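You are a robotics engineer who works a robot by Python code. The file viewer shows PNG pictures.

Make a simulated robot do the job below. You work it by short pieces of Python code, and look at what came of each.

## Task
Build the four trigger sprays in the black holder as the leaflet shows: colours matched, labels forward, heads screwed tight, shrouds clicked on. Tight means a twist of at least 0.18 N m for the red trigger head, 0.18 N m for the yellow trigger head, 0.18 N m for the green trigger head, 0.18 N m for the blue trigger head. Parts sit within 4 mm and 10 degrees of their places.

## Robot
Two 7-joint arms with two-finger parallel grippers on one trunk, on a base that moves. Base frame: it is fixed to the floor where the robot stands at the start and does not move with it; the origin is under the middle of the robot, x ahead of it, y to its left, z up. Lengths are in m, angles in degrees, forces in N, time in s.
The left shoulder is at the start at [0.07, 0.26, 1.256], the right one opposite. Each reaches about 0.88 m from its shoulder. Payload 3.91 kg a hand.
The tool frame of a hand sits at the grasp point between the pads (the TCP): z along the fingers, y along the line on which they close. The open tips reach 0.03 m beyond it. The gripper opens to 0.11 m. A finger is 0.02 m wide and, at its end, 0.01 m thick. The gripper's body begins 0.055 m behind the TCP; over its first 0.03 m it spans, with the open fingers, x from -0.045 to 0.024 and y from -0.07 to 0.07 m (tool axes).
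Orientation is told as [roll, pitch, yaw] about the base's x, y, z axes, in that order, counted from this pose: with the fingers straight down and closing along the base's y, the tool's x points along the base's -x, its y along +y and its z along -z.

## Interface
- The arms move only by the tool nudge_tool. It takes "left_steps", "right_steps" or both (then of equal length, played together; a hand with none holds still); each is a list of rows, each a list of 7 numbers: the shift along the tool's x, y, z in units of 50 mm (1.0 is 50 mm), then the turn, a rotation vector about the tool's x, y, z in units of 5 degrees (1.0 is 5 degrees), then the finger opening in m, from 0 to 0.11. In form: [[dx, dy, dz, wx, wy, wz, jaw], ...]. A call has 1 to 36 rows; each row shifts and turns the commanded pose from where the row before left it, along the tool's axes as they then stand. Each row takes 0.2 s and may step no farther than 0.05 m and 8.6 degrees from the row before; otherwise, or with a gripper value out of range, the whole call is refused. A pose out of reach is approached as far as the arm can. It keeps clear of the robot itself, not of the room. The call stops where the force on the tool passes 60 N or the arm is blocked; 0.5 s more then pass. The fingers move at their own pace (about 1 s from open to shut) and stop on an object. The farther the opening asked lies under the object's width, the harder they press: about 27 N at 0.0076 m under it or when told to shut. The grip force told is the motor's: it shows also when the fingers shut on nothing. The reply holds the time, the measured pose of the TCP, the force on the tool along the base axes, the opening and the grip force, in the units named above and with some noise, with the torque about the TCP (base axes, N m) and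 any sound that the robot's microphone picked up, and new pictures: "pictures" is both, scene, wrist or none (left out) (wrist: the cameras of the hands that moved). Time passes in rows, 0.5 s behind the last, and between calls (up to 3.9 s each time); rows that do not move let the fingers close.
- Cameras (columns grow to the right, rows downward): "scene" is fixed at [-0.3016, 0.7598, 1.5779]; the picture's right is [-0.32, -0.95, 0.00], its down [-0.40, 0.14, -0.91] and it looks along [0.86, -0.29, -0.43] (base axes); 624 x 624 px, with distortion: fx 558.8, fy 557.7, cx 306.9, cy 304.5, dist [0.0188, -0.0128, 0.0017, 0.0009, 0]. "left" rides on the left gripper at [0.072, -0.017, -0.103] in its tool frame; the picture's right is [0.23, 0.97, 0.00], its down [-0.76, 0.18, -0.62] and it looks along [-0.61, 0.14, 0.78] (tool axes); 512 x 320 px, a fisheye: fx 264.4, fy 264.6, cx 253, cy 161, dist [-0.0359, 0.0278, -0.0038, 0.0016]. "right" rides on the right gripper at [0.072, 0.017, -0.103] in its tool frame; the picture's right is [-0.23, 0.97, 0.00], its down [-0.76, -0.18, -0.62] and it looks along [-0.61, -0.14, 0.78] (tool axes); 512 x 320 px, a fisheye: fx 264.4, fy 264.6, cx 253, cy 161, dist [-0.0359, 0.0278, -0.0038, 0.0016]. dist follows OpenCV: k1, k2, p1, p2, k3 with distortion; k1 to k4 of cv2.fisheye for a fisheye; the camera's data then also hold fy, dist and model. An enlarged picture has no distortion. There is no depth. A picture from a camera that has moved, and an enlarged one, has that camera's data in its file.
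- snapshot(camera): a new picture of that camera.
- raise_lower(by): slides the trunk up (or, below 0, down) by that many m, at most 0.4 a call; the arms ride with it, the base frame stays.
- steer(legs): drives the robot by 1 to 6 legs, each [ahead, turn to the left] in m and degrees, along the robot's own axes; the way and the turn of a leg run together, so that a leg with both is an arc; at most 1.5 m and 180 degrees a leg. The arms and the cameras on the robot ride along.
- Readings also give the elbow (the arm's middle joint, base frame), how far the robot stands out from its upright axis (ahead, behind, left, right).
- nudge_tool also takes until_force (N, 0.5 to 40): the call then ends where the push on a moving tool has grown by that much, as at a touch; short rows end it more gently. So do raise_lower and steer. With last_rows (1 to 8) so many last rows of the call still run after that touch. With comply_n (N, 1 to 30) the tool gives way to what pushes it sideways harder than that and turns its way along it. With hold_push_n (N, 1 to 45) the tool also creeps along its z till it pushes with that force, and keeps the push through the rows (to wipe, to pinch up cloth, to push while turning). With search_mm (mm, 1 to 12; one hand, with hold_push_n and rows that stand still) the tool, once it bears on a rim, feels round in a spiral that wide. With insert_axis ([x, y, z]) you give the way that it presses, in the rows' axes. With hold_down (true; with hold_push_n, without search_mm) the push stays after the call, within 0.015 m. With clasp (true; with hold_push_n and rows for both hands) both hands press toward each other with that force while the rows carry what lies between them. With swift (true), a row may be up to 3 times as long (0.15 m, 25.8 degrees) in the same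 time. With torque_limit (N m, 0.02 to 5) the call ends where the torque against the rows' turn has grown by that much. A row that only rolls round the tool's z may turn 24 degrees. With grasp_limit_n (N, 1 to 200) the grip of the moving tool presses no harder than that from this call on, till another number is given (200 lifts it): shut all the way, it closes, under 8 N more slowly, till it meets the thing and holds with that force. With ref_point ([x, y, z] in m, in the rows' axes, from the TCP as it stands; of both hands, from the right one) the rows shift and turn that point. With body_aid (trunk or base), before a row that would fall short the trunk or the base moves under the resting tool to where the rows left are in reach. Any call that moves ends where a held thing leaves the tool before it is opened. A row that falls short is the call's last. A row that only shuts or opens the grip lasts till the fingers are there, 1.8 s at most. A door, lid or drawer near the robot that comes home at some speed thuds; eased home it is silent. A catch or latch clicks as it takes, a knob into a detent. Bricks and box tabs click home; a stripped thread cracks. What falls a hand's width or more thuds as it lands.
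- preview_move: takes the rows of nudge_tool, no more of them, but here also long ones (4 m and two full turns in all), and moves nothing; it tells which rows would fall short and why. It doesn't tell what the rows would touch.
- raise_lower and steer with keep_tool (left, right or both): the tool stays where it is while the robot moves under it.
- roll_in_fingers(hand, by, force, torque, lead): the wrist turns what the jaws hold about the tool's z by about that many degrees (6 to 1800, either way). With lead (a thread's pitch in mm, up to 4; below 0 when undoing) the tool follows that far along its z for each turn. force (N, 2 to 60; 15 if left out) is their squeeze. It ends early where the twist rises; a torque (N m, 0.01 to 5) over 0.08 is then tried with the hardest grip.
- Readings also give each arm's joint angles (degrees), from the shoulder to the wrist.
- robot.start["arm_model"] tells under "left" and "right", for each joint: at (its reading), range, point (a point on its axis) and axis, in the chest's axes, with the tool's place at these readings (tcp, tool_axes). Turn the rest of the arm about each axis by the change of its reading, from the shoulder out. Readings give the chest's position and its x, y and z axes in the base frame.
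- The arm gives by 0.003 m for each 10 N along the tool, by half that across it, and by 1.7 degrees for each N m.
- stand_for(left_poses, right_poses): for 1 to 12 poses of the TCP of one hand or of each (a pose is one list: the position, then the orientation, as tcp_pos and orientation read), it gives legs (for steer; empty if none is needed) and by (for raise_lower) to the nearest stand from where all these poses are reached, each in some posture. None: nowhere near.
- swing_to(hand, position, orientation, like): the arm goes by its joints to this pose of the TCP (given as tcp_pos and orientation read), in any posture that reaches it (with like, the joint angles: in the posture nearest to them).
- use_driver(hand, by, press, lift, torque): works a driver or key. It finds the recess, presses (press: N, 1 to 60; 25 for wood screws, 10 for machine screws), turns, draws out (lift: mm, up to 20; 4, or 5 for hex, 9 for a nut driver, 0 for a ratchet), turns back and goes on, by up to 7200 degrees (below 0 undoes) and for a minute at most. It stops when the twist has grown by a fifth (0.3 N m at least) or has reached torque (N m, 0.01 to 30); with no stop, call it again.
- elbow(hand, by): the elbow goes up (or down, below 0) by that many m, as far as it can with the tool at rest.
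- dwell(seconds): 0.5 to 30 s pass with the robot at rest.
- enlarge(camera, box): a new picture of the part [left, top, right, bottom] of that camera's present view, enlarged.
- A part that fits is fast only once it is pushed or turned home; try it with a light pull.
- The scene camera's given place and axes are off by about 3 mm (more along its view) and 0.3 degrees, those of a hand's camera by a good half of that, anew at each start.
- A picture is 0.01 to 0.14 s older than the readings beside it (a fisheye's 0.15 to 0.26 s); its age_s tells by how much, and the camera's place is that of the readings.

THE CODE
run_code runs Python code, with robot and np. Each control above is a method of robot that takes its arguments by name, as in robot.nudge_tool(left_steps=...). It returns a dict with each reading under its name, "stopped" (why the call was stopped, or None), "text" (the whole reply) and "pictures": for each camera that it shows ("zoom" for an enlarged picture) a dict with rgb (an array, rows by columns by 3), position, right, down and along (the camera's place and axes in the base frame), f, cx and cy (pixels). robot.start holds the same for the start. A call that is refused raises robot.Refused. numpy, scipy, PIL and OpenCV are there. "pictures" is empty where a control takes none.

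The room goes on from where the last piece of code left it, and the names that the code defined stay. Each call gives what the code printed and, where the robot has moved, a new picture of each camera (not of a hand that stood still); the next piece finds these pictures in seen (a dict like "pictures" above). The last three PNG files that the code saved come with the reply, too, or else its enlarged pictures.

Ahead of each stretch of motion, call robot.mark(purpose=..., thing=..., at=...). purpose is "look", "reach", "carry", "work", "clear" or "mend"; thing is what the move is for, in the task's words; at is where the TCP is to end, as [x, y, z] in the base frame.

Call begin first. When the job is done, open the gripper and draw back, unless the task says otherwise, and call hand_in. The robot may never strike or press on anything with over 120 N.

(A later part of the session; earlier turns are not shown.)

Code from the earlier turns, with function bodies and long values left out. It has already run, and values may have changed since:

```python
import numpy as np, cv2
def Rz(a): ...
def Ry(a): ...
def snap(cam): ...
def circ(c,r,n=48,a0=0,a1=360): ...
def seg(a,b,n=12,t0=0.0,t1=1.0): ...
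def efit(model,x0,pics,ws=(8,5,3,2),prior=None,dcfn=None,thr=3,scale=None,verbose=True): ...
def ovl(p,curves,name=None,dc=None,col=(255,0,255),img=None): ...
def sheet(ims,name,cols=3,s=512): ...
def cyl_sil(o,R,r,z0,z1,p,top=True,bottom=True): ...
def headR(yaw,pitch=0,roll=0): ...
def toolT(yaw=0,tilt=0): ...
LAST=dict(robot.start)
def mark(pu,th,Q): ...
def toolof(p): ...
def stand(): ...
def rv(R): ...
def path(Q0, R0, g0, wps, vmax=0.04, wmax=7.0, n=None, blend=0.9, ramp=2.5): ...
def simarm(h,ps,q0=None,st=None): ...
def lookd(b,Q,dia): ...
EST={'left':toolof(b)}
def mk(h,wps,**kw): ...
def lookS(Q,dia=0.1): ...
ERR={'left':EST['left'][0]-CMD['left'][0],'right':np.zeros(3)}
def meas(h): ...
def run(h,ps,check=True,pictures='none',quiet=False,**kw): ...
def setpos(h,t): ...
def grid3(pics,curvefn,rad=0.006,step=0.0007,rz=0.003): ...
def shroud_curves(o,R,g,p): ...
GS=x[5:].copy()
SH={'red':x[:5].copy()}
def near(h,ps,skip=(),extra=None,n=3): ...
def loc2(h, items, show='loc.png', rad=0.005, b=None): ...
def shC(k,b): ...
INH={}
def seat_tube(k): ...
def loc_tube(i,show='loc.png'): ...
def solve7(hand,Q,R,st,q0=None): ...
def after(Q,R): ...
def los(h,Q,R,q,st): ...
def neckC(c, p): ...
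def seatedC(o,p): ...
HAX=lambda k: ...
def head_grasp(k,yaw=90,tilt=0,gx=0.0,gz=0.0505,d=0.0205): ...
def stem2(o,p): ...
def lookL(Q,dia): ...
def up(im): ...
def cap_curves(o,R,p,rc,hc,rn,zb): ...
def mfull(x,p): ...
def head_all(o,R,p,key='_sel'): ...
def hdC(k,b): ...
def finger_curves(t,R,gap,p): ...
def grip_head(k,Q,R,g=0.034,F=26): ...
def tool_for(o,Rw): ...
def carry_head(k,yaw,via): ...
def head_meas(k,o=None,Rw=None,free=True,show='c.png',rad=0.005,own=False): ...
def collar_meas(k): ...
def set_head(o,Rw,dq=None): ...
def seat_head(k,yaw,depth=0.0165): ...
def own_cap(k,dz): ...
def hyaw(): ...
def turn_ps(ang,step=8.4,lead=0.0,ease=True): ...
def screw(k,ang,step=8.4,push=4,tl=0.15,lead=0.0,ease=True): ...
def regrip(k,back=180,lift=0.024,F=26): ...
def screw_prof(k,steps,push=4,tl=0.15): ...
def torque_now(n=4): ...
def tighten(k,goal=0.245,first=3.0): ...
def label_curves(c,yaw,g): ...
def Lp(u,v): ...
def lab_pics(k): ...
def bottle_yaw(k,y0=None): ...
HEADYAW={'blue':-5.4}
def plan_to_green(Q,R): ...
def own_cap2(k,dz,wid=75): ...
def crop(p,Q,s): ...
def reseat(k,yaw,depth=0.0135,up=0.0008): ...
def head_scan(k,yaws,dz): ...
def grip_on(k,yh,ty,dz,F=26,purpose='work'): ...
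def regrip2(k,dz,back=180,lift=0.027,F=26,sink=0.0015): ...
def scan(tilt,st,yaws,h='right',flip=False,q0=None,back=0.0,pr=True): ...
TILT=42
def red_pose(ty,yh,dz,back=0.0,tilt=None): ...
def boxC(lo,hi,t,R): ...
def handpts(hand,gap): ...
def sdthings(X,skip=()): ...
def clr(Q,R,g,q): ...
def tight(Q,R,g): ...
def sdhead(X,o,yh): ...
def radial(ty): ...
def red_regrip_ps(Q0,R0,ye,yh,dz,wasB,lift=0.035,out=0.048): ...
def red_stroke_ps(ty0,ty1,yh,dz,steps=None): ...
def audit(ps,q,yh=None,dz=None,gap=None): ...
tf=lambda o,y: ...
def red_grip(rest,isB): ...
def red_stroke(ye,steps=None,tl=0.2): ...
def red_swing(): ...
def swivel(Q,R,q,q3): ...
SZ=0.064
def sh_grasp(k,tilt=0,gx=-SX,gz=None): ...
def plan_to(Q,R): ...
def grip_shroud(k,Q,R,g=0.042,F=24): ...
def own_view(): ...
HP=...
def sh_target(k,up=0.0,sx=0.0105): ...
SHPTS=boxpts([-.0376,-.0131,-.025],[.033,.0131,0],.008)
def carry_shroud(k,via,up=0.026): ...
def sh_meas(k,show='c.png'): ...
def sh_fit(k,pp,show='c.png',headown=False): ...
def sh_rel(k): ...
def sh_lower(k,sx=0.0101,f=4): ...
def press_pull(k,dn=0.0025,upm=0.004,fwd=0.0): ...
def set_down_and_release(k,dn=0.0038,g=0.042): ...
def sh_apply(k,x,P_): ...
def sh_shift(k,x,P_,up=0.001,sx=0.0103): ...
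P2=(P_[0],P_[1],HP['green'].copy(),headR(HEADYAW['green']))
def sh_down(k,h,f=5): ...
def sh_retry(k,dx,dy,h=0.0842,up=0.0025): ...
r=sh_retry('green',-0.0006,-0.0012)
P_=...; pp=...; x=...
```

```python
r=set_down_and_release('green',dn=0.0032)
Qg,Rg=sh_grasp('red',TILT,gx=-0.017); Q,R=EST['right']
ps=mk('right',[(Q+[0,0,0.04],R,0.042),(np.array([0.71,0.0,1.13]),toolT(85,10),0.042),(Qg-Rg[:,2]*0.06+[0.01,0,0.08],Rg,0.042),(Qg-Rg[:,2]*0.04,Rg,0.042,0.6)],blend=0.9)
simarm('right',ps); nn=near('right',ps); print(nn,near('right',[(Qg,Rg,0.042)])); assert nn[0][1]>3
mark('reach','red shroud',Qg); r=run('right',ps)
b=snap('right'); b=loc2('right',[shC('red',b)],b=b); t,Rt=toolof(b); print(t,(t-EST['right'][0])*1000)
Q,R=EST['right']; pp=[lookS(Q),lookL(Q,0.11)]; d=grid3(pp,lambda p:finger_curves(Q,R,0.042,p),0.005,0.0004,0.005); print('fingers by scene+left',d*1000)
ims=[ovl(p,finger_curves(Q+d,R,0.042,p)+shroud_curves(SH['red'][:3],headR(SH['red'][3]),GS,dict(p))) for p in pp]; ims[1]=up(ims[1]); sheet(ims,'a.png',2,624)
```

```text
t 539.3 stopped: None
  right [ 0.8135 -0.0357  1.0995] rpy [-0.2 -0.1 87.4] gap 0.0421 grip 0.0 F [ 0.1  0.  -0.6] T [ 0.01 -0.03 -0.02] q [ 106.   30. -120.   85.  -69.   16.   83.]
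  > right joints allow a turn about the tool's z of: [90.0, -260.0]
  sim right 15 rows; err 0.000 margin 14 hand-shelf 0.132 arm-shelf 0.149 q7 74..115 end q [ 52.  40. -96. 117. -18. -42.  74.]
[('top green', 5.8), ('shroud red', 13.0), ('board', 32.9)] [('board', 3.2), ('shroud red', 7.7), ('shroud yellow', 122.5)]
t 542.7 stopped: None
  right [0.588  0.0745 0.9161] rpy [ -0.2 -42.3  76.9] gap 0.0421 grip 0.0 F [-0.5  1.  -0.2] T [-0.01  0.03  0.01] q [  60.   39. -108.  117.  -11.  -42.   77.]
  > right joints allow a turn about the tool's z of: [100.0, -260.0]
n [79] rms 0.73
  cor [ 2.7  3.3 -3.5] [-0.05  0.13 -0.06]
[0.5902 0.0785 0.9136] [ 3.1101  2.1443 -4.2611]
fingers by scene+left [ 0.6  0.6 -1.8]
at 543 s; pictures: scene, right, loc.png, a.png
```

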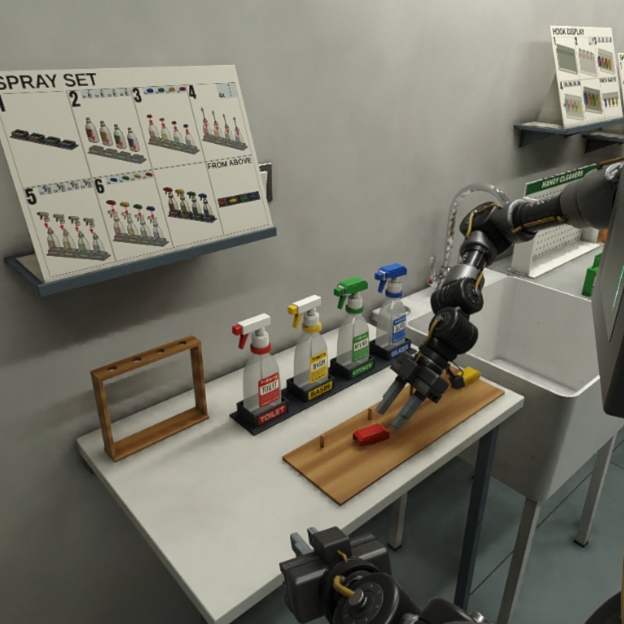

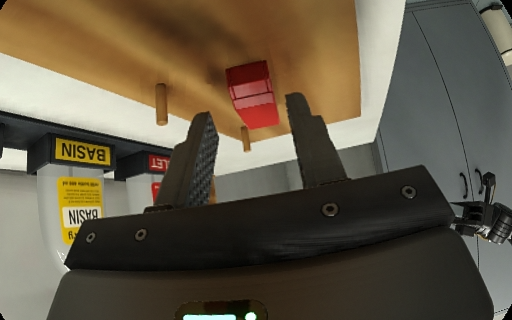

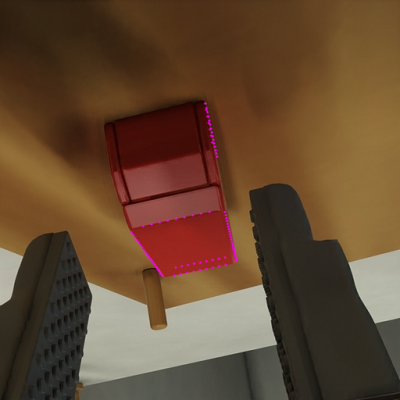

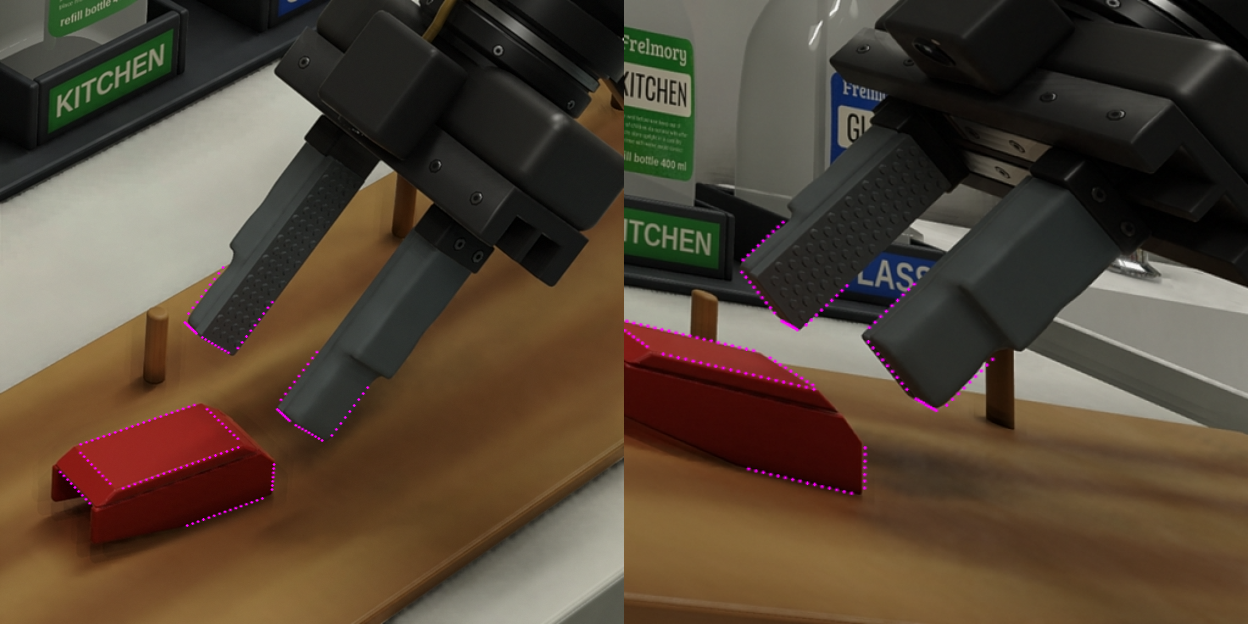

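```python
setpos('right',EST['right'][0]+[0.0014,0.0003,-0.0024])
r=grip_shroud('red',Qg,Rg)
k='red'; Q,R=EST['right']; o,Rw=sh_target(k,sx=0.0098); T_=lambda p_:(*tool_for(p_,Rw),0.0)
w=[(Q+[0,0,0.06],R,0.0),T_(np.array([0.66,0.19,1.05])),T_(o+[-0.06,-0.008,0.031]),(*T_(o+[-0.004,0,0.028]),0.6),(*T_(o+[0,0,0.0225]),0.1)]
ps=mk('right',w,blend=0.7); st=stand(); q,res=audit(ps[3:],np.array(LAST['right_joint angles'],float),gap=0.026); print(res[:,:3].round().T)
print([near('right',[(a,b_,0.026)],extra=SHPTS@INH['R'].T+INH['p'],n=1)[0] for a,b_,_ in ps[-9:]])
audit([(*tool_for(o,Rw),0.026)],q)
```

```text
err mm [ 1.4  0.3 -2.4]
t 545.1 stopped: None
  right [0.5938 0.1    0.8903] rpy [ -0.1 -42.2  76.9] gap 0.026 grip 23.6 F [-0.6  0.3  0. ] T [ 0.01  0.01 -0.04] q [  58.   34. -108.  110.   -8.  -39.   76.]
  > right joints allow a turn about the tool's z of: [110.0, -260.0]
hand-shelf 7 arm-shelf 38 things 6 q7max 92 margin 28 own head 99
[[253. 211. 169. 129.  91.  53.  30.  17.   7.  10.  11.  12.]
 [238. 218. 184. 149. 116.  85.  62.  47.  39.  38.  38.  38.]
 [100. 108.  90.  68.  50.  45.  22.  12.  11.   8.   7.   6.]]
[('top yellow', 68.3), ('top yellow', 50.3), ('top red', 44.9), ('top red', 22.3), ('top red', 10.1), ('top red', 7.5), ('top red', 4.8), ('top red', 2.9), ('top red', 2.3)]
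hand-shelf 33 arm-shelf 38 things 3 q7max 80 margin 44 own head 99
at 545 s; pictures: scene, right
```

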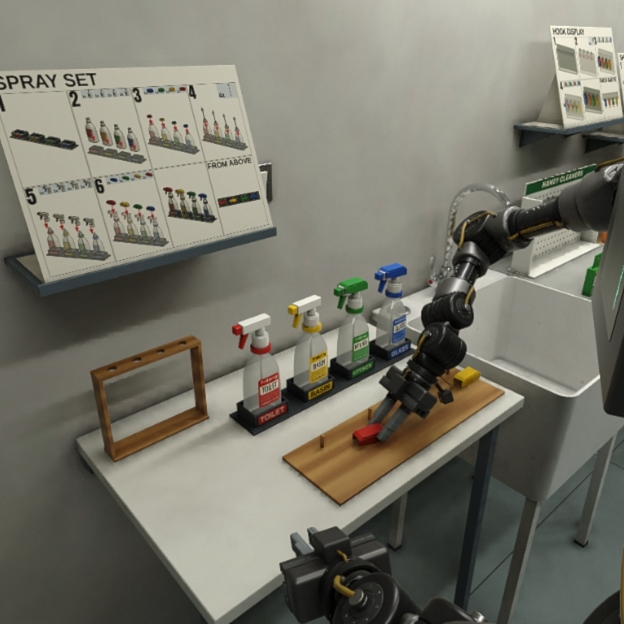

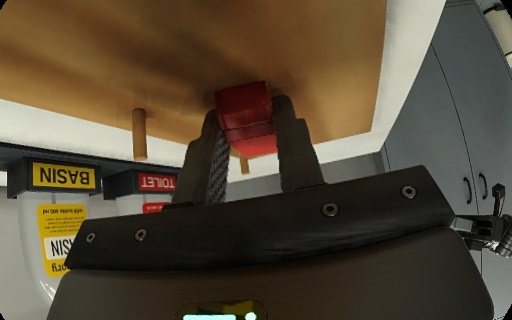

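```python
setpos('right',EST['right'][0]+[0.0007,0.0003,0.0019]); Q,R=EST['right']
w=[(Q+[0,0,0.06],R,0.0),T_(np.array([0.66,0.17,1.05])),T_(o+[-0.06,-0.028,0.032]),(*T_(o+[-0.003,-0.018,0.029]),0.6),(*T_(o+[0,-0.003,0.024]),0.2)]
ps=mk('right',w,blend=0.7); q,res=audit(ps[3:],np.array(LAST['right_joint angles'],float),gap=0.026); print(res[:,:3].round().T)
nn=[near('right',[(a,b_,0.026)],extra=SHPTS@INH['R'].T+INH['p'],n=1)[0] for a,b_,_ in ps[-9:]]; print(nn); assert res[:,0].min()>11 and min(n_[1] for n_ in nn)>3
mark('carry','red shroud',tool_for(o,Rw)[0]); r=run('right',ps)
pp=sh_meas('red')
```

```text
err mm [ 2.1  0.6 -0.5]
hand-shelf 11 arm-shelf 41 things 8 q7max 92 margin 27 own head 99
[[250. 209. 168. 129.  91.  55.  38.  21.  16.  12.  11.  11.]
 [237. 221. 186. 153. 122.  92.  74.  62.  53.  46.  42.  41.]
 [105. 105.  88.  62.  50.  41.  22.  16.  12.   9.   8.   8.]]
[('top yellow', 62.0), ('top yellow', 50.0), ('top red', 41.0), ('top red', 22.1), ('top red', 9.7), ('top red', 8.0), ('top red', 5.8), ('top red', 4.3), ('top red', 3.8)]
Traceback (most recent call last):
  File "code181", line 5, in <module>
    nn=[near('right',[(a,b_,0.026)],extra=SHPTS@INH['R'].T+INH['p'],n=1)[0] for a,b_,_ in ps[-9:]]; print(nn); assert res[:,0].min()>11 and min(n_[1] for n_ in nn)>3
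                                                                                                                      ^^^^^^^^^^^^^^^^^^^^^^^^^^^^^^^^^^^^^^^^^^^^^^^
AssertionError
at 545 s; pictures: none, as the robot has not moved
```

```python
mark('carry','red shroud',tool_for(o,Rw)[0]); r=run('right',ps)
pp=sh_meas('red')
```

```text
t 548.8 stopped: None
  right [0.8125 0.2113 1.1204] rpy [ -0.5 -42.1  89.8] gap 0.026 grip 23.9 F [-0.3  1.1  1.4] T [ 0.02  0.01 -0.01] q [  91.   23. -100.   73.  -40.   11.   82.]
  > right joints allow a turn about the tool's z of: [120.0, -280.0]
at 549 s; pictures: scene, right, c.png
```

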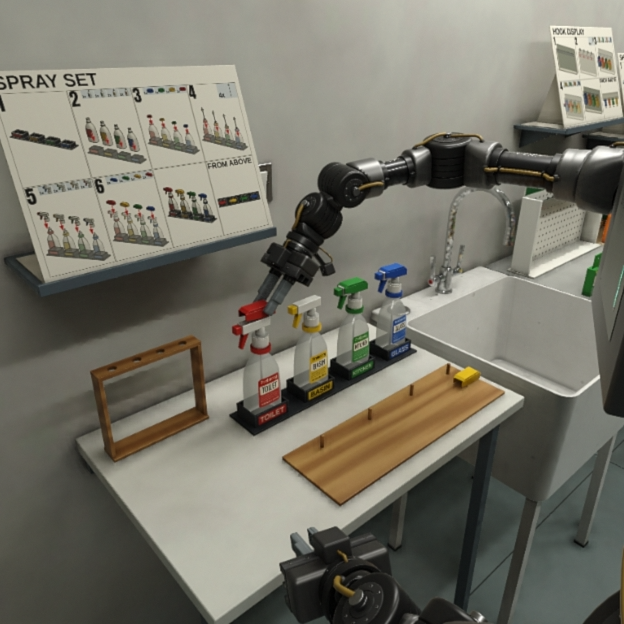

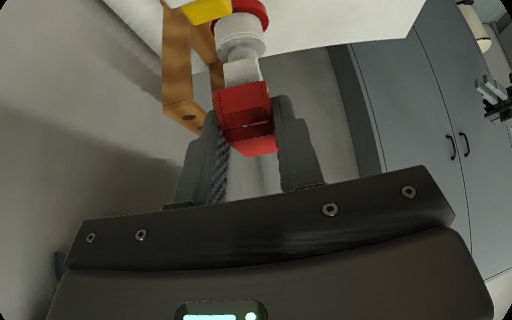

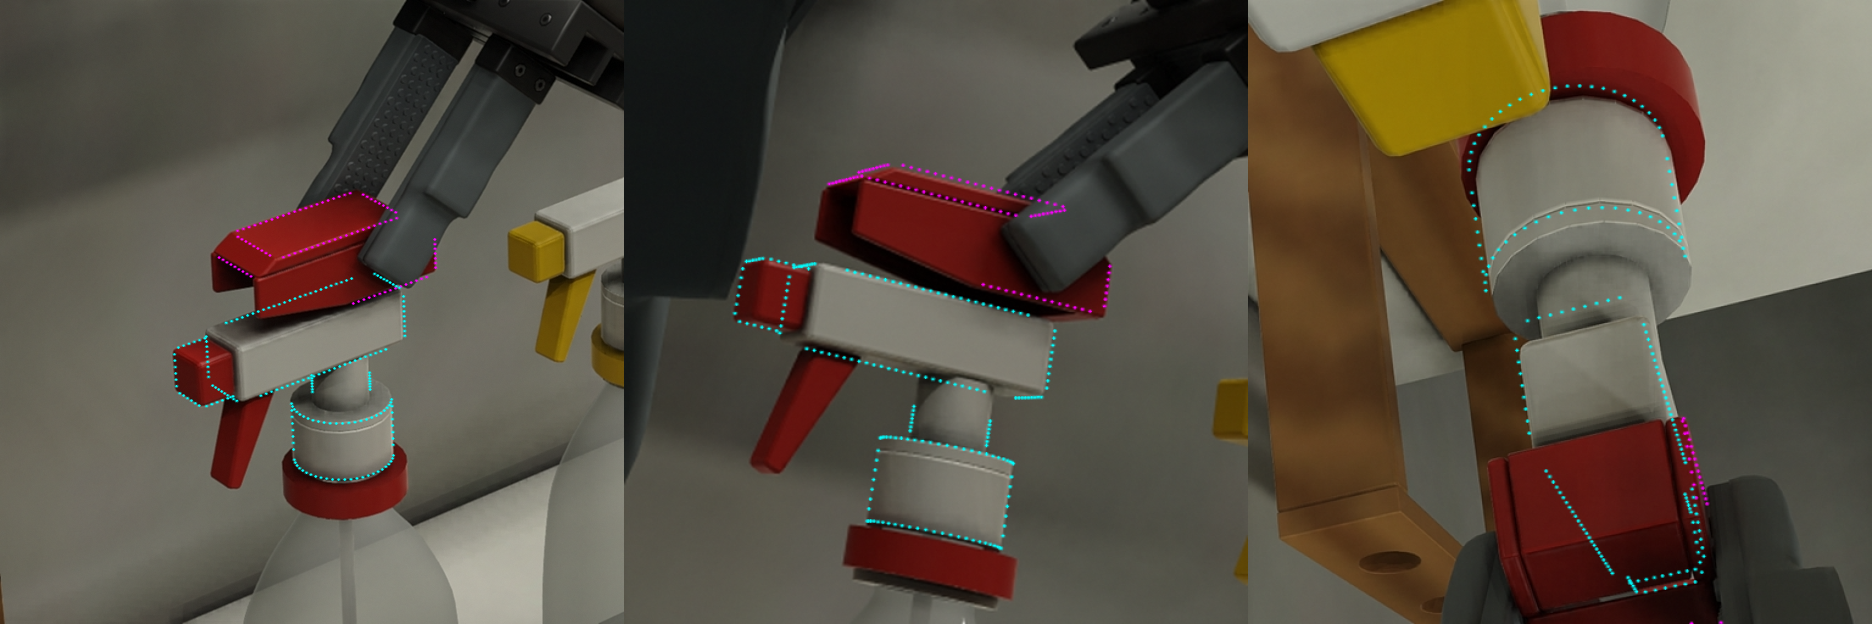

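```python
def sh_pics(k):
    Rh=headR(HEADYAW[k]); c=HP[k]+Rh@[0.012,0,0.06]; br=own_view(); pc=lookd(br,HP[k]+Rh@[-0.022,0,0.055],0.075); pc['cor']=br['cor']; return [lookS(c),lookL(c,0.11),pc]
def sh_fit2(k,pp,show='c.png'):
    Q,R=EST['right']; o=Q+R@INH['p']; Rw=R@INH['R']; cor0=pp[2]['cor'].copy()
    d0=grid3(pp[:2],lambda p:shroud_curves(o,Rw,GS,dict(p)),0.003,0.0005,0.004)
    def parts(x):
        Rs=Rw@Ry(x[6])@Rz(x[7]); return o+x[:3]+Rw@x[3:6],Rs,HP[k]+x[8:11],headR(HEADYAW[k]+x[11])
    def m(x,p):
        os_,Rs,oh,Rh=parts(x); C=shroud_curves(os_,Rs,GS,p)
        if p['cam']=='right':
            p['cor']=cor0+np.r_[x[:3],0,0,0]
            C=[C[1],C[2],C[3]]+[c_@Rs.T+os_ for c_ in(seg([-.0366,.0131,-.024],[-.0366,.0131,-.013],14),seg([-.0366,-.0131,-.024],[-.0366,-.0131,-.013],14),seg([-.0372,-.009,-.0246],[-.0372,.009,-.0246],14))]
            C+=[c_@Rh.T+oh for c_ in(seg([-.0193,-.0095,.042],[-.0193,-.0095,.056],14),seg([-.0193,.0095,.042],[-.0193,.0095,.056],14),seg([-.0198,-.007,.040],[-.0198,.007,.040],14))]
            return C+[circ(oh+[0,0,0.0213],0.0167,30,-160,-20)]+cyl_sil(oh,np.eye(3),0.0167,0.008,0.02,p,top=False,bottom=False)
        return C+head_all(oh,Rh,p)
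    x=efit(m,np.r_[0,0,d0[2],np.zeros(9)],pp,ws=(10,7,4,3,2),thr=1.5,prior=lambda x:x/np.array([.003,.003,.003,.0015,.0004,.001,.7,.4,.0004,.0004,.0004,.5]))
    os_,Rs,oh,Rh=parts(x); rel=Rh.T@(os_-oh); e=np.degrees(rv(Rh.T@Rs))
    print('  hand',(x[:3]*1000).round(1),'in hand',(x[3:6]*1000).round(1),x[6:8].round(1),'head',(x[8:11]*1000).round(1),round(x[11],1)); print('  shroud in head frame mm',(rel*1000).round(1),'deg',e.round(1),'rear y',round((Rh.T@(os_+Rs@[-.035,0,0]-oh))[1]*1000,1))
    ims=[ovl(p,m(x,p)) for p in pp]; ims[1]=up(ims[1]); sheet(ims,show,3,624); pp[2]['cor']=cor0
    return x,(os_,Rs,oh,Rh)
pp=sh_pics('red'); x,P_=sh_fit2('red',pp)
print('reading - commanded',(meas('right')[0]-(EST['right'][0]-ERR['right']))*1000)
```

```text
n [243, 254, 152] rms 0.73
  hand [ 1.3 -0.  -2.5] in hand [-1.3 -0.2  1.8] [-0.6 -0.9] head [ 0.5 -0.   0.1] -0.1
  shroud in head frame mm [ 5.5 -1.  87.2] deg [ 0.  -0.6 -0.8] rear y -0.5
reading - commanded [-0.29   -1.146   0.9502]
at 549 s; pictures: c.png
```

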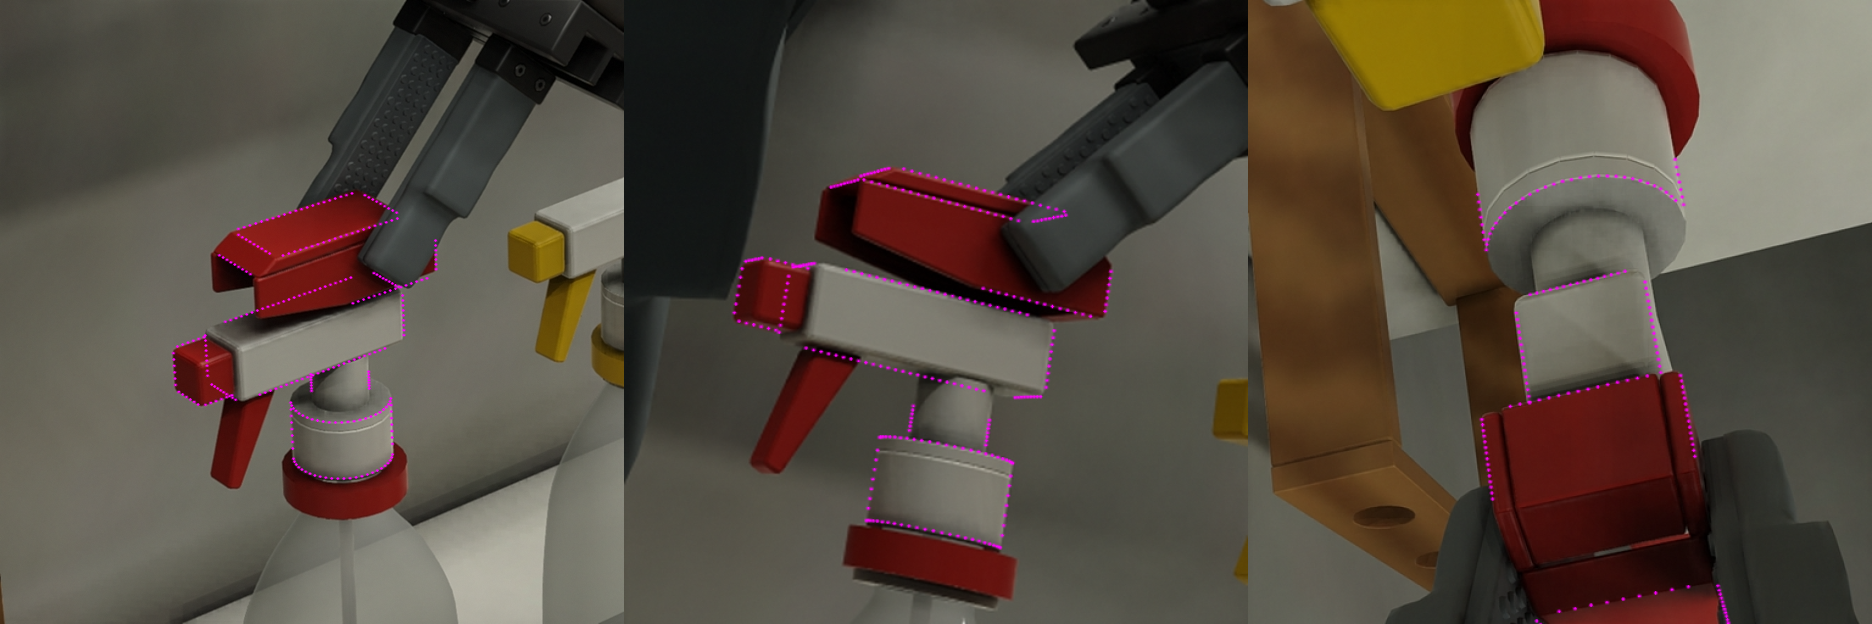

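```python
Q,R=EST['right']; setpos('right',Q+x[:3]); Q=EST['right'][0]; INH['p']=R.T@(P_[0]-Q); HP['red']=P_[2]
Rh=P_[3]; z=np.array([0,0,1.]); R2=Rz(0.5)@R; oc=P_[0]+Rh@[-0.012,0,0]; Qr=oc+Rz(0.5)@(Q-oc)
Q1=Qr+Rh@[0.0032,0.0008,-0.0005]; Q2=Qr+Rh@[0.0047,0.0008,-(0.0872-SZ+0.004)]
ps=path(Q,R,0.0,[(Q1,R2,0.0)],n=2)+path(Q1,R2,0.0,[(Q2,R2,0.0,0.08)],ramp=1.5); mark('carry','red shroud',Q2+z*0.004)
r=run('right',ps,until_force=5)
if 'snap' in r['text']: d=press_pull('red',upm=0.0045)
else: pp=sh_pics('red'); x,P_=sh_fit2('red',pp)
```

```text
err mm [ 3.4  0.6 -3. ]
t 550.5 stopped: stopped in row 6 (right hand): the force on the tool changed by as much as was asked; the commanded pose now lies on the row's line, as far along as the tool got
  right [0.8118 0.2151 1.1166] rpy [ -0.5 -42.1  90.4] gap 0.026 grip 23.7 F [0.5 0.2 0.3] T [ 0.01 -0.    0.  ] q [ 90.  22. -99.  72. -40.  11.  82.]
  > right joints allow a turn about the tool's z of: [120.0, -280.0]
  > stopped in row 6 (right hand): the force on the tool changed by as much as was asked; the commanded pose now lies on the row's line, as far along as the tool got
  est [0.8145 0.217  1.1146] meas [0.8145 0.2158 1.1146]
n [241, 253, 151] rms 0.74
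  hand [-0.8  1.4 -0.6] in hand [0.1 0.3 0. ] [-0.5 -0.5] head [-0.4  0.8  0.2] -0.1
  shroud in head frame mm [ 9.4  0.6 84.1] deg [ 0.  -0.5  0.1] rear y 0.5
at 551 s; pictures: scene, right, c.png
```

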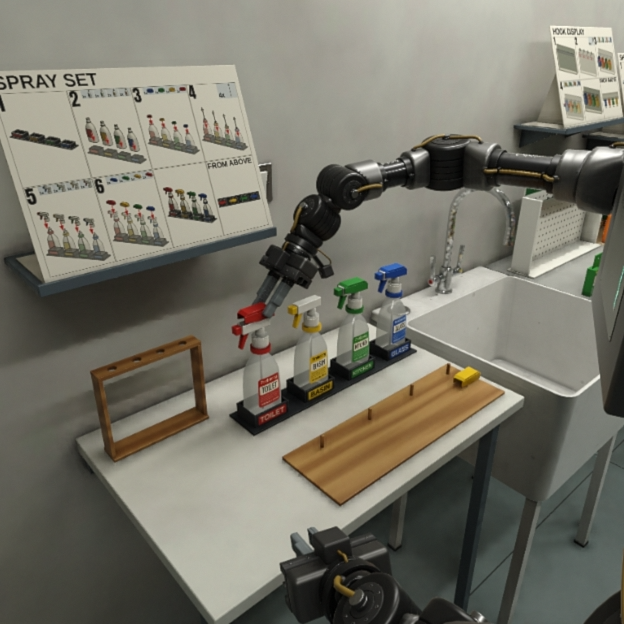

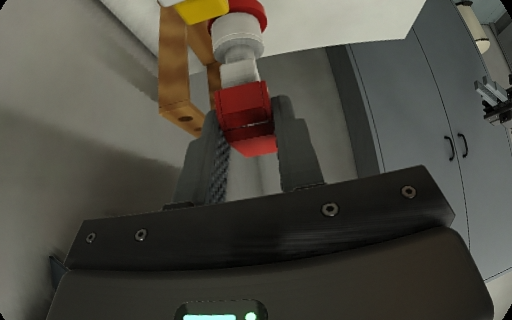

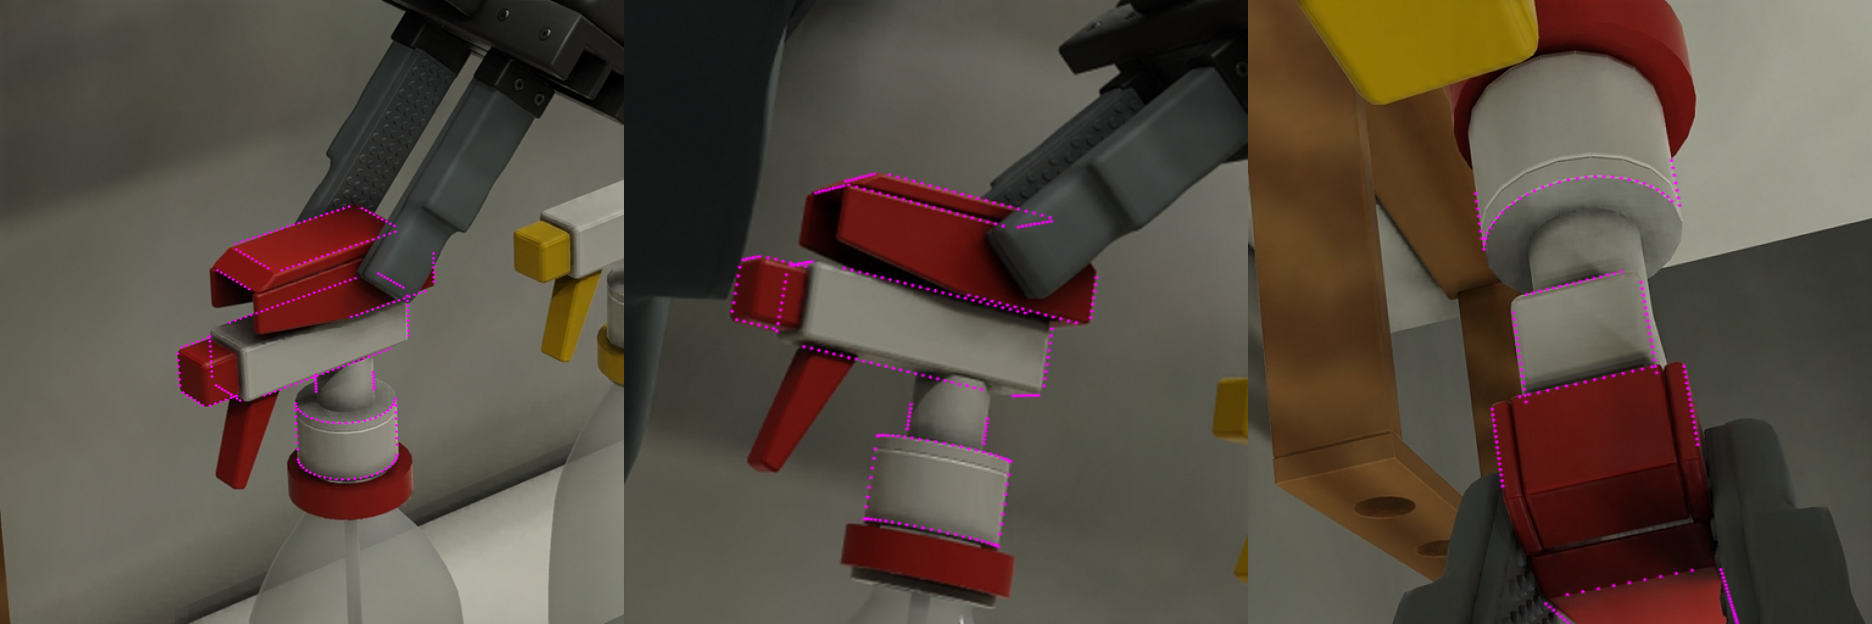

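```python
r=sh_retry('red',-0.0002,-0.0009)
if 'snap' in r['text']: d=press_pull('red',upm=0.0045)
else: pp=sh_pics('red'); x,P_=sh_fit2('red',pp)
```

```text
t 553.9 stopped: stopped in row 13 (right hand): the force on the tool changed by as much as was asked; the commanded pose now lies on the row's line, as far along as the tool got
  right [0.8129 0.214  1.0956] rpy [ -0.2 -42.4  90.1] gap 0.026 grip 24.3 F [-1.1  0.3  1.2] T [ 0.04  0.07 -0.01] q [ 88.  22. -99.  71. -38.  11.  80.]
  > right joints allow a turn about the tool's z of: [130.0, -280.0]
  > heard: snap
  > stopped in row 13 (right hand): the force on the tool changed by as much as was asked; the commanded pose now lies on the row's line, as far along as the tool got
  est [0.8154 0.2168 1.0935] meas [0.8153 0.215  1.0935]
t 555.5 stopped: None
  right [0.8135 0.2141 1.1001] rpy [ -0.3 -42.   90.2] gap 0.026 grip 23.3 F [-0.4  0.8 -0.4] T [ 0.09 -0.01  0.  ] q [ 88.  22. -99.  70. -39.  11.  80.]
  > right joints allow a turn about the tool's z of: [130.0, -280.0]
  cap moved mm [ 1.6 -2.   2.4]
at 555 s; pictures: scene, right, c.png
```

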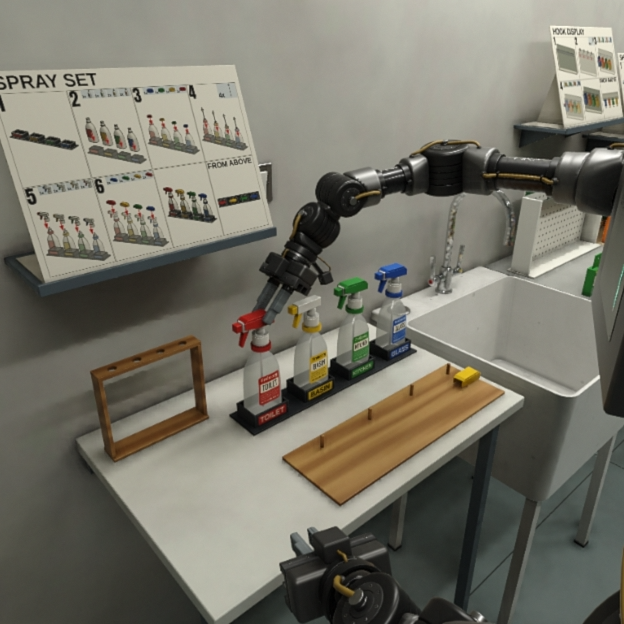

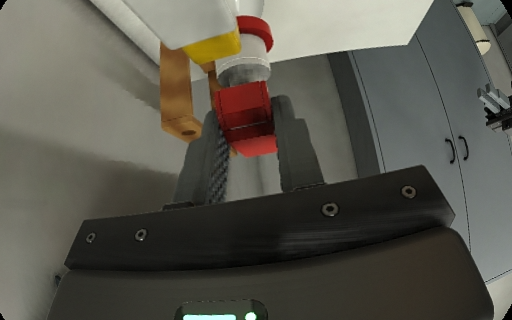

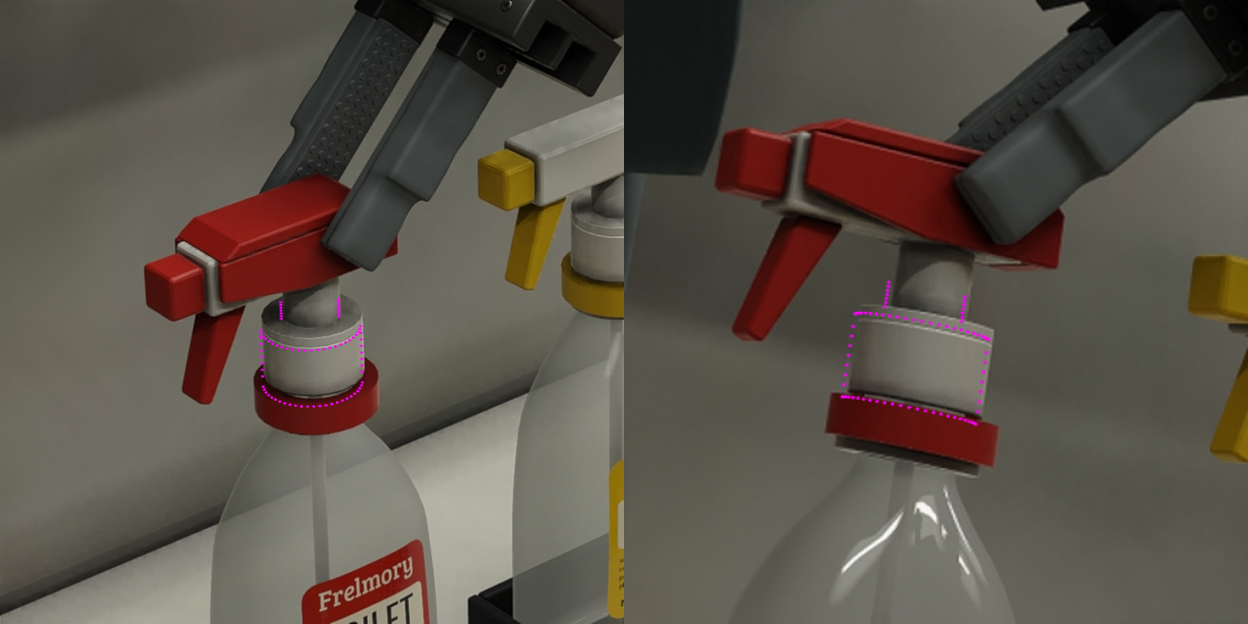

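```python
r=set_down_and_release('red',dn=0.0036)
Qg,Rg=sh_grasp('yellow',0); Q,R=EST['right']
ps=mk('right',[(Q+[0,-0.034,0.03],R,0.042,0.6),(Q+[-0.035,-0.055,0.044],R,0.042),(np.array([0.66,0.02,1.10]),toolT(90,20),0.042),(Qg+[0,0.02,0.11],Rg,0.042),(Qg+[0,0,0.04],Rg,0.042,0.6)],blend=0.8)
simarm('right',ps); print([near('right',[p_],n=1)[0] for p_ in ps[:7]]); nn=near('right',ps); print(nn,near('right',[(Qg,Rg,0.042)])); assert nn[0][1]>2.5
mark('reach','yellow shroud',Qg); r=run('right',ps)
b=snap('right'); b=loc2('right',[shC('yellow',b)],b=b); t,Rt=toolof(b); print(t,(t-EST['right'][0])*1000)
Q,R=EST['right']; pp=[lookS(Q-[0,0,0.02]),lookL(Q-[0,0,0.02],0.11)]; d=grid3(pp,lambda p:finger_curves(Q,R,0.042,p),0.005,0.0004,0.005); print('fingers by scene+left',d*1000)
ims=[ovl(p,finger_curves(Q+d,R,0.042,p)+shroud_curves(SH['yellow'][:3],headR(SH['yellow'][3]),GS,dict(p))) for p in pp]; ims[1]=up(ims[1]); sheet(ims,'a.png',2,624)
```

```text
t 556.7 stopped: None
  right [0.8133 0.2132 1.0977] rpy [ -0.3 -42.   90.2] gap 0.0423 grip 0.0 F [-0.1  0.4 -0. ] T [-0.01 -0.02 -0.01] q [ 88.  22. -99.  71. -39.  11.  80.]
  > right joints allow a turn about the tool's z of: [130.0, -280.0]
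  sim right 20 rows; err 0.000 margin 7 hand-shelf 0.025 arm-shelf 0.041 q7 80..108 end q [  80.   57. -119.  129.  -62.  -27.   93.]
[('top red', 5.3), ('top red', 5.4), ('top red', 11.7), ('top yellow', 29.4), ('top yellow', 24.4), ('top yellow', 36.1), ('top yellow', 58.2)]
[('top red', 5.3), ('shroud yellow', 20.5), ('top yellow', 24.4)] [('board', 3.7), ('shroud yellow', 7.7), ('bottle blue', 128.5)]
t 561.2 stopped: None
  right [ 0.6029 -0.2064  0.9268] rpy [-0.2  0.3 90.4] gap 0.0423 grip 0.1 F [ 1.  -0.4 -0.5] T [ 0.02 -0.02  0.01] q [  79.   57. -118.  129.  -63.  -28.   92.]
  > right joints allow a turn about the tool's z of: [80.0, -260.0]
n [76] rms 0.66
  cor [ 2.1 -0.6 -3.6] [-0.01  0.09  0.03]
[ 0.602  -0.2069  0.9247] [ 1.4089 -2.767  -5.0659]
fingers by scene+left [ 2.2 -4.6 -4.2]
at 561 s; pictures: scene, right, loc.png, a.png
```

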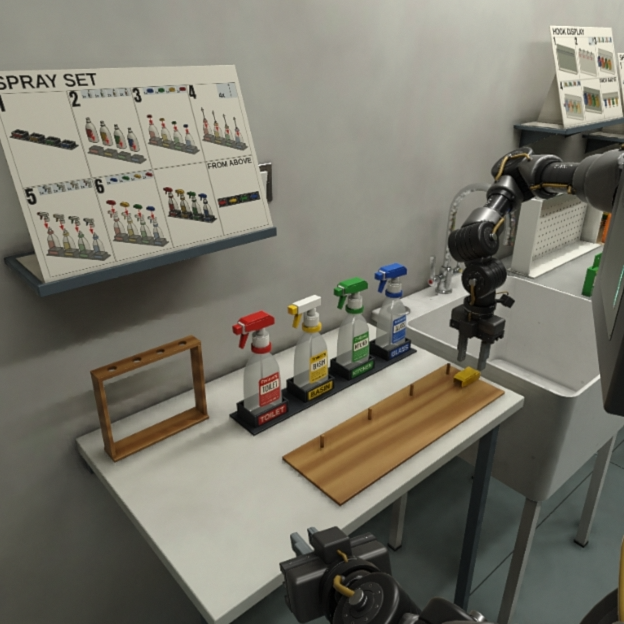

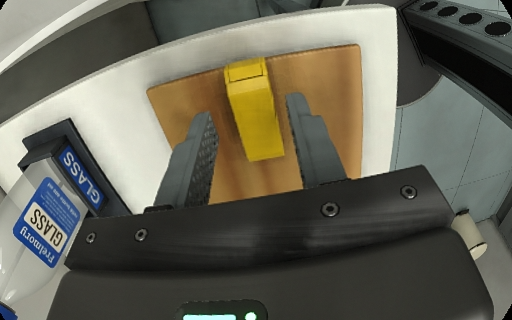

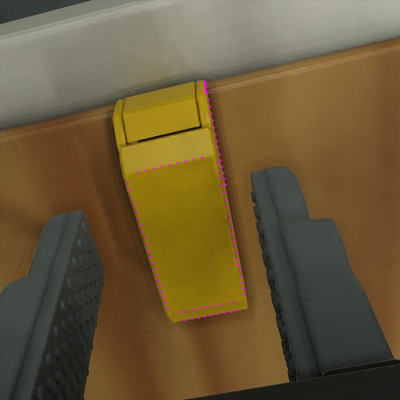

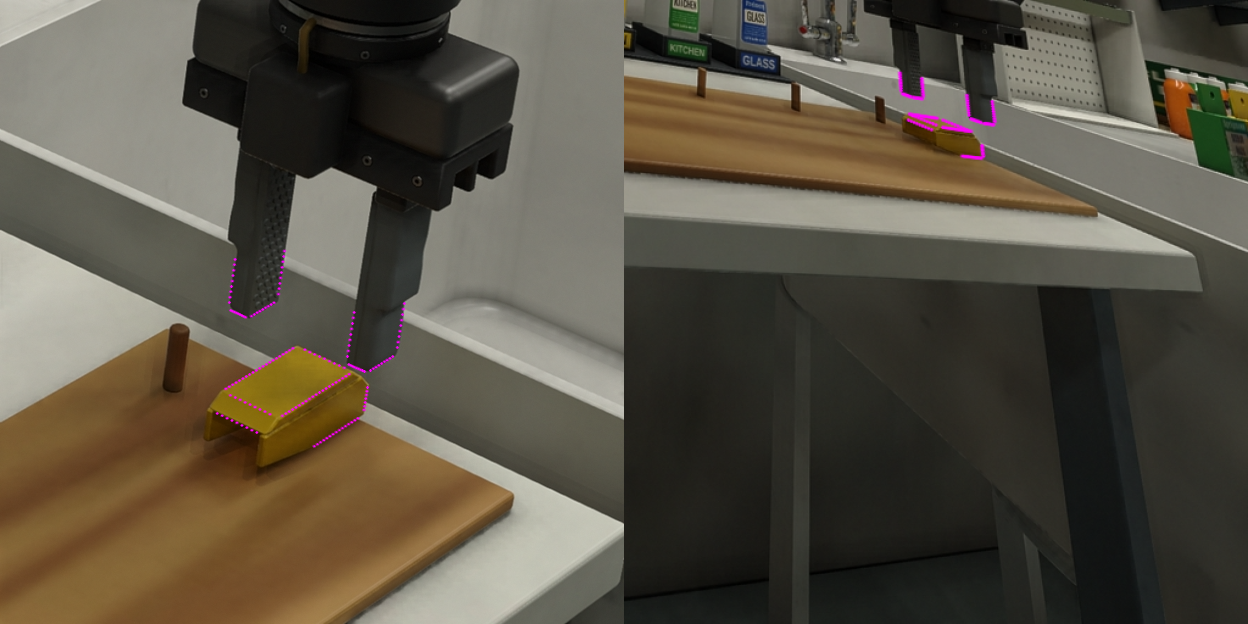

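```python
setpos('right',EST['right'][0]+[0.0017,-0.0033,-0.004])
r=grip_shroud('yellow',Qg,Rg)
setpos('right',EST['right'][0]+[0.0003,0.0035,0.003])
k='yellow'; Q,R=EST['right']; o,Rw=sh_target(k,sx=0.0095); T_=lambda p_:(*tool_for(p_,Rw),0.0)
w=[(Q+[0,0,0.06],R,0.0),T_(np.array([0.64,-0.06,1.04])),T_(np.array([0.75,0.085,1.122])),T_(o+[-0.002,0,0.039]),(*T_(o+[0,0,0.0245]),0.12)]
ps=mk('right',w,blend=0.8); simarm('right',ps); nn=near('right',[(a,b_,0.026) for a,b_,_ in ps[2:]],extra=SHPTS@INH['R'].T+INH['p']); print(nn); assert nn[0][1]>3
mark('carry','yellow shroud',tool_for(o,Rw)[0]); r=run('right',ps)
pp=sh_meas('yellow'); x,P_=sh_fit('yellow',pp)
```

```text
err mm [ 1.7 -3.3 -4. ]
t 563.4 stopped: None
  right [ 0.5999 -0.2036  0.8925] rpy [-0.2  0.3 90.5] gap 0.0264 grip 23.5 F [ 0.3  1.1 -0.4] T [ 0.02  0.   -0.01] q [  74.   55. -119.  123.  -58.  -30.   88.]
  > right joints allow a turn about the tool's z of: [80.0, -260.0]
  err mm [ 2.   0.2 -1. ]
  sim right 18 rows; err 0.000 margin 12 hand-shelf 0.035 arm-shelf 0.047 q7 81..111 end q [ 107.    8. -128.   64.  -65.   30.   81.]
[('top yellow', 4.1), ('top green', 40.2), ('bottle yellow', 46.8)]
t 567.5 stopped: None
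  right [0.8132 0.0963 1.1218] rpy [-0.4 -0.2 91.8] gap 0.0264 grip 22.6 F [ 0.2 -0.3  0.5] T [-0.01 -0.02 -0.03] q [ 105.   10. -121.   63.  -71.   26.   78.]
  > right joints allow a turn about the tool's z of: [100.0, -260.0]
n [237, 252, 62] rms 0.7
  hand [ 0.2 -0.9 -1.1] in hand [-1.8 -0.  -0.2] [-0.9 -0. ] head [ 0.6 -0.5 -0.2] -0.2
  shroud in head frame mm [ 7.3  0.4 87.4] deg [ 0.  -0.9  0.2]
at 568 s; pictures: scene, right, c.png
```

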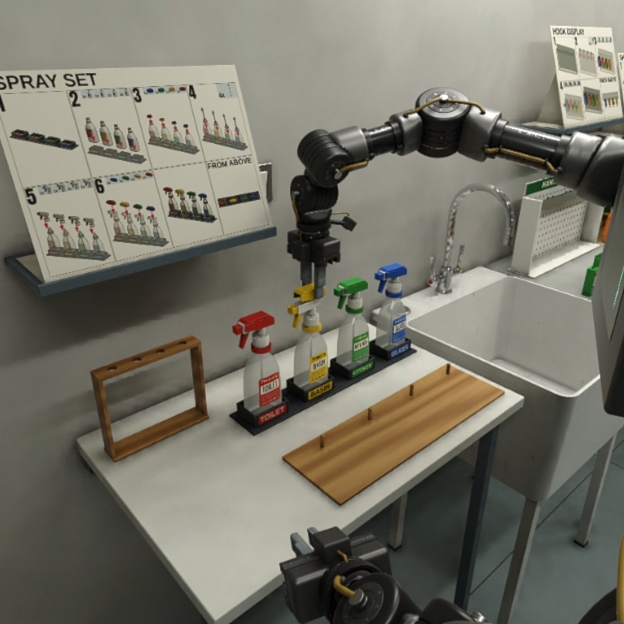

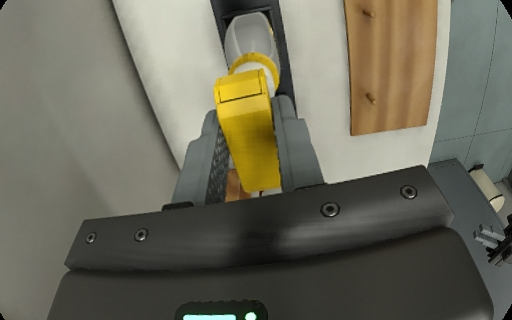

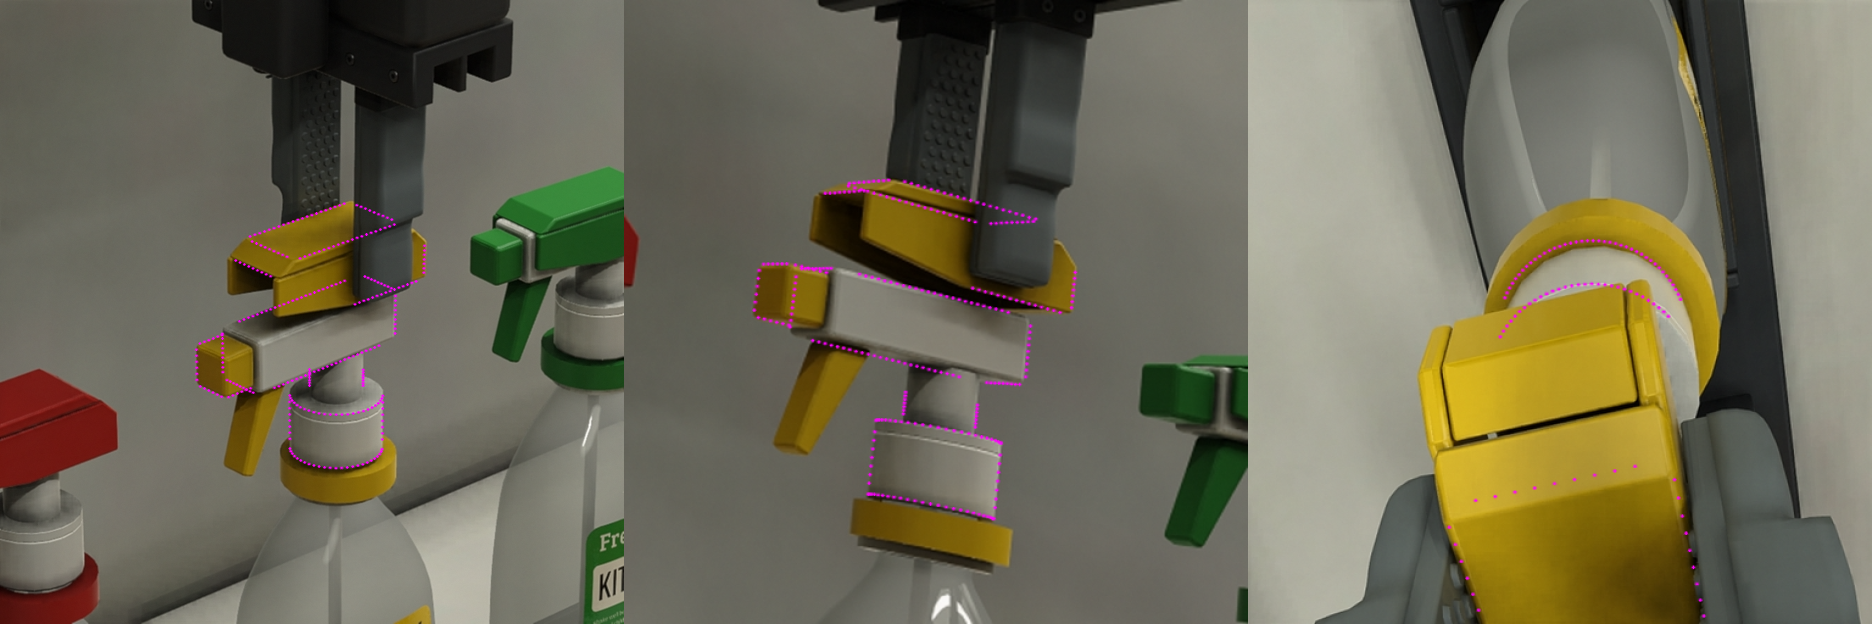

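```python
def sh_fit3(k,pp,x0,show='c.png'):
    Q,R=EST['right']; o=Q+R@INH['p']; Rw=R@INH['R']; cor0=pp[2]['cor'].copy()
    def parts(x):
        Rs=Rw@Ry(x[6])@Rz(x[7]); return o+x[:3]+Rw@x[3:6],Rs,HP[k]+x[8:11],headR(HEADYAW[k]+x[11])
    def m(x,p):
        os_,Rs,oh,Rh=parts(x); C=shroud_curves(os_,Rs,GS,p)
        if p['cam']=='right':
            p['cor']=cor0+np.r_[x[:3],0,0,0]
            C=[c_@Rs.T+os_ for c_ in(seg([-.024,-.009,0],[-.024,.009,0],12),seg([-.02,-.0128,-.001],[.0,-.0128,-.001],14),seg([-.0372,-.009,-.0246],[-.0372,.009,-.0246],14),seg([-.0366,-.0131,-.023],[-.0366,-.0131,-.013],8),seg([-.036,.0131,-.0245],[-.026,.0131,-.0245],10))]
            return C+[circ(oh,0.0167,50,-165,-35),circ(oh+[0,0,0.0213],0.0167,16,-185,-140)]
        return C+head_all(oh,Rh,p)
    x=efit(m,x0,pp,ws=(12,8,5,3,2),thr=1.5,prior=lambda x:x/np.array([.003,.003,.003,.0015,.0004,.001,.7,.4,.0004,.0004,.0004,.5]))
    os_,Rs,oh,Rh=parts(x); rel=Rh.T@(os_-oh); e=np.degrees(rv(Rh.T@Rs))
    print('  hand',(x[:3]*1000).round(1),'in hand',(x[3:6]*1000).round(1),x[6:8].round(1),'head',(x[8:11]*1000).round(1),round(x[11],1)); print('  shroud in head frame mm',(rel*1000).round(1),'deg',e.round(1),'rear y',round((Rh.T@(os_+Rs@[-.035,0,0]-oh))[1]*1000,1))
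    ims=[ovl(p,m(x,p)) for p in pp]; ims[1]=up(ims[1]); sheet(ims[2:],show,1,900); pp[2]['cor']=cor0
    return x,(os_,Rs,oh,Rh)
x0=x.copy(); x0[3]=-0.0005
x,P_=sh_fit3('yellow',pp,x0)
```

```text
n [239, 252, 120] rms 0.65
  hand [ 0.6 -1.6 -2. ] in hand [-1.6 -0.   0.7] [-0.9  0.1] head [ 0.3 -0.3 -0.1] -0.3
  shroud in head frame mm [ 6.7 -0.2 87.2] deg [ 0.  -0.9  0.4] rear y -0.4
at 568 s; pictures: c.png
```

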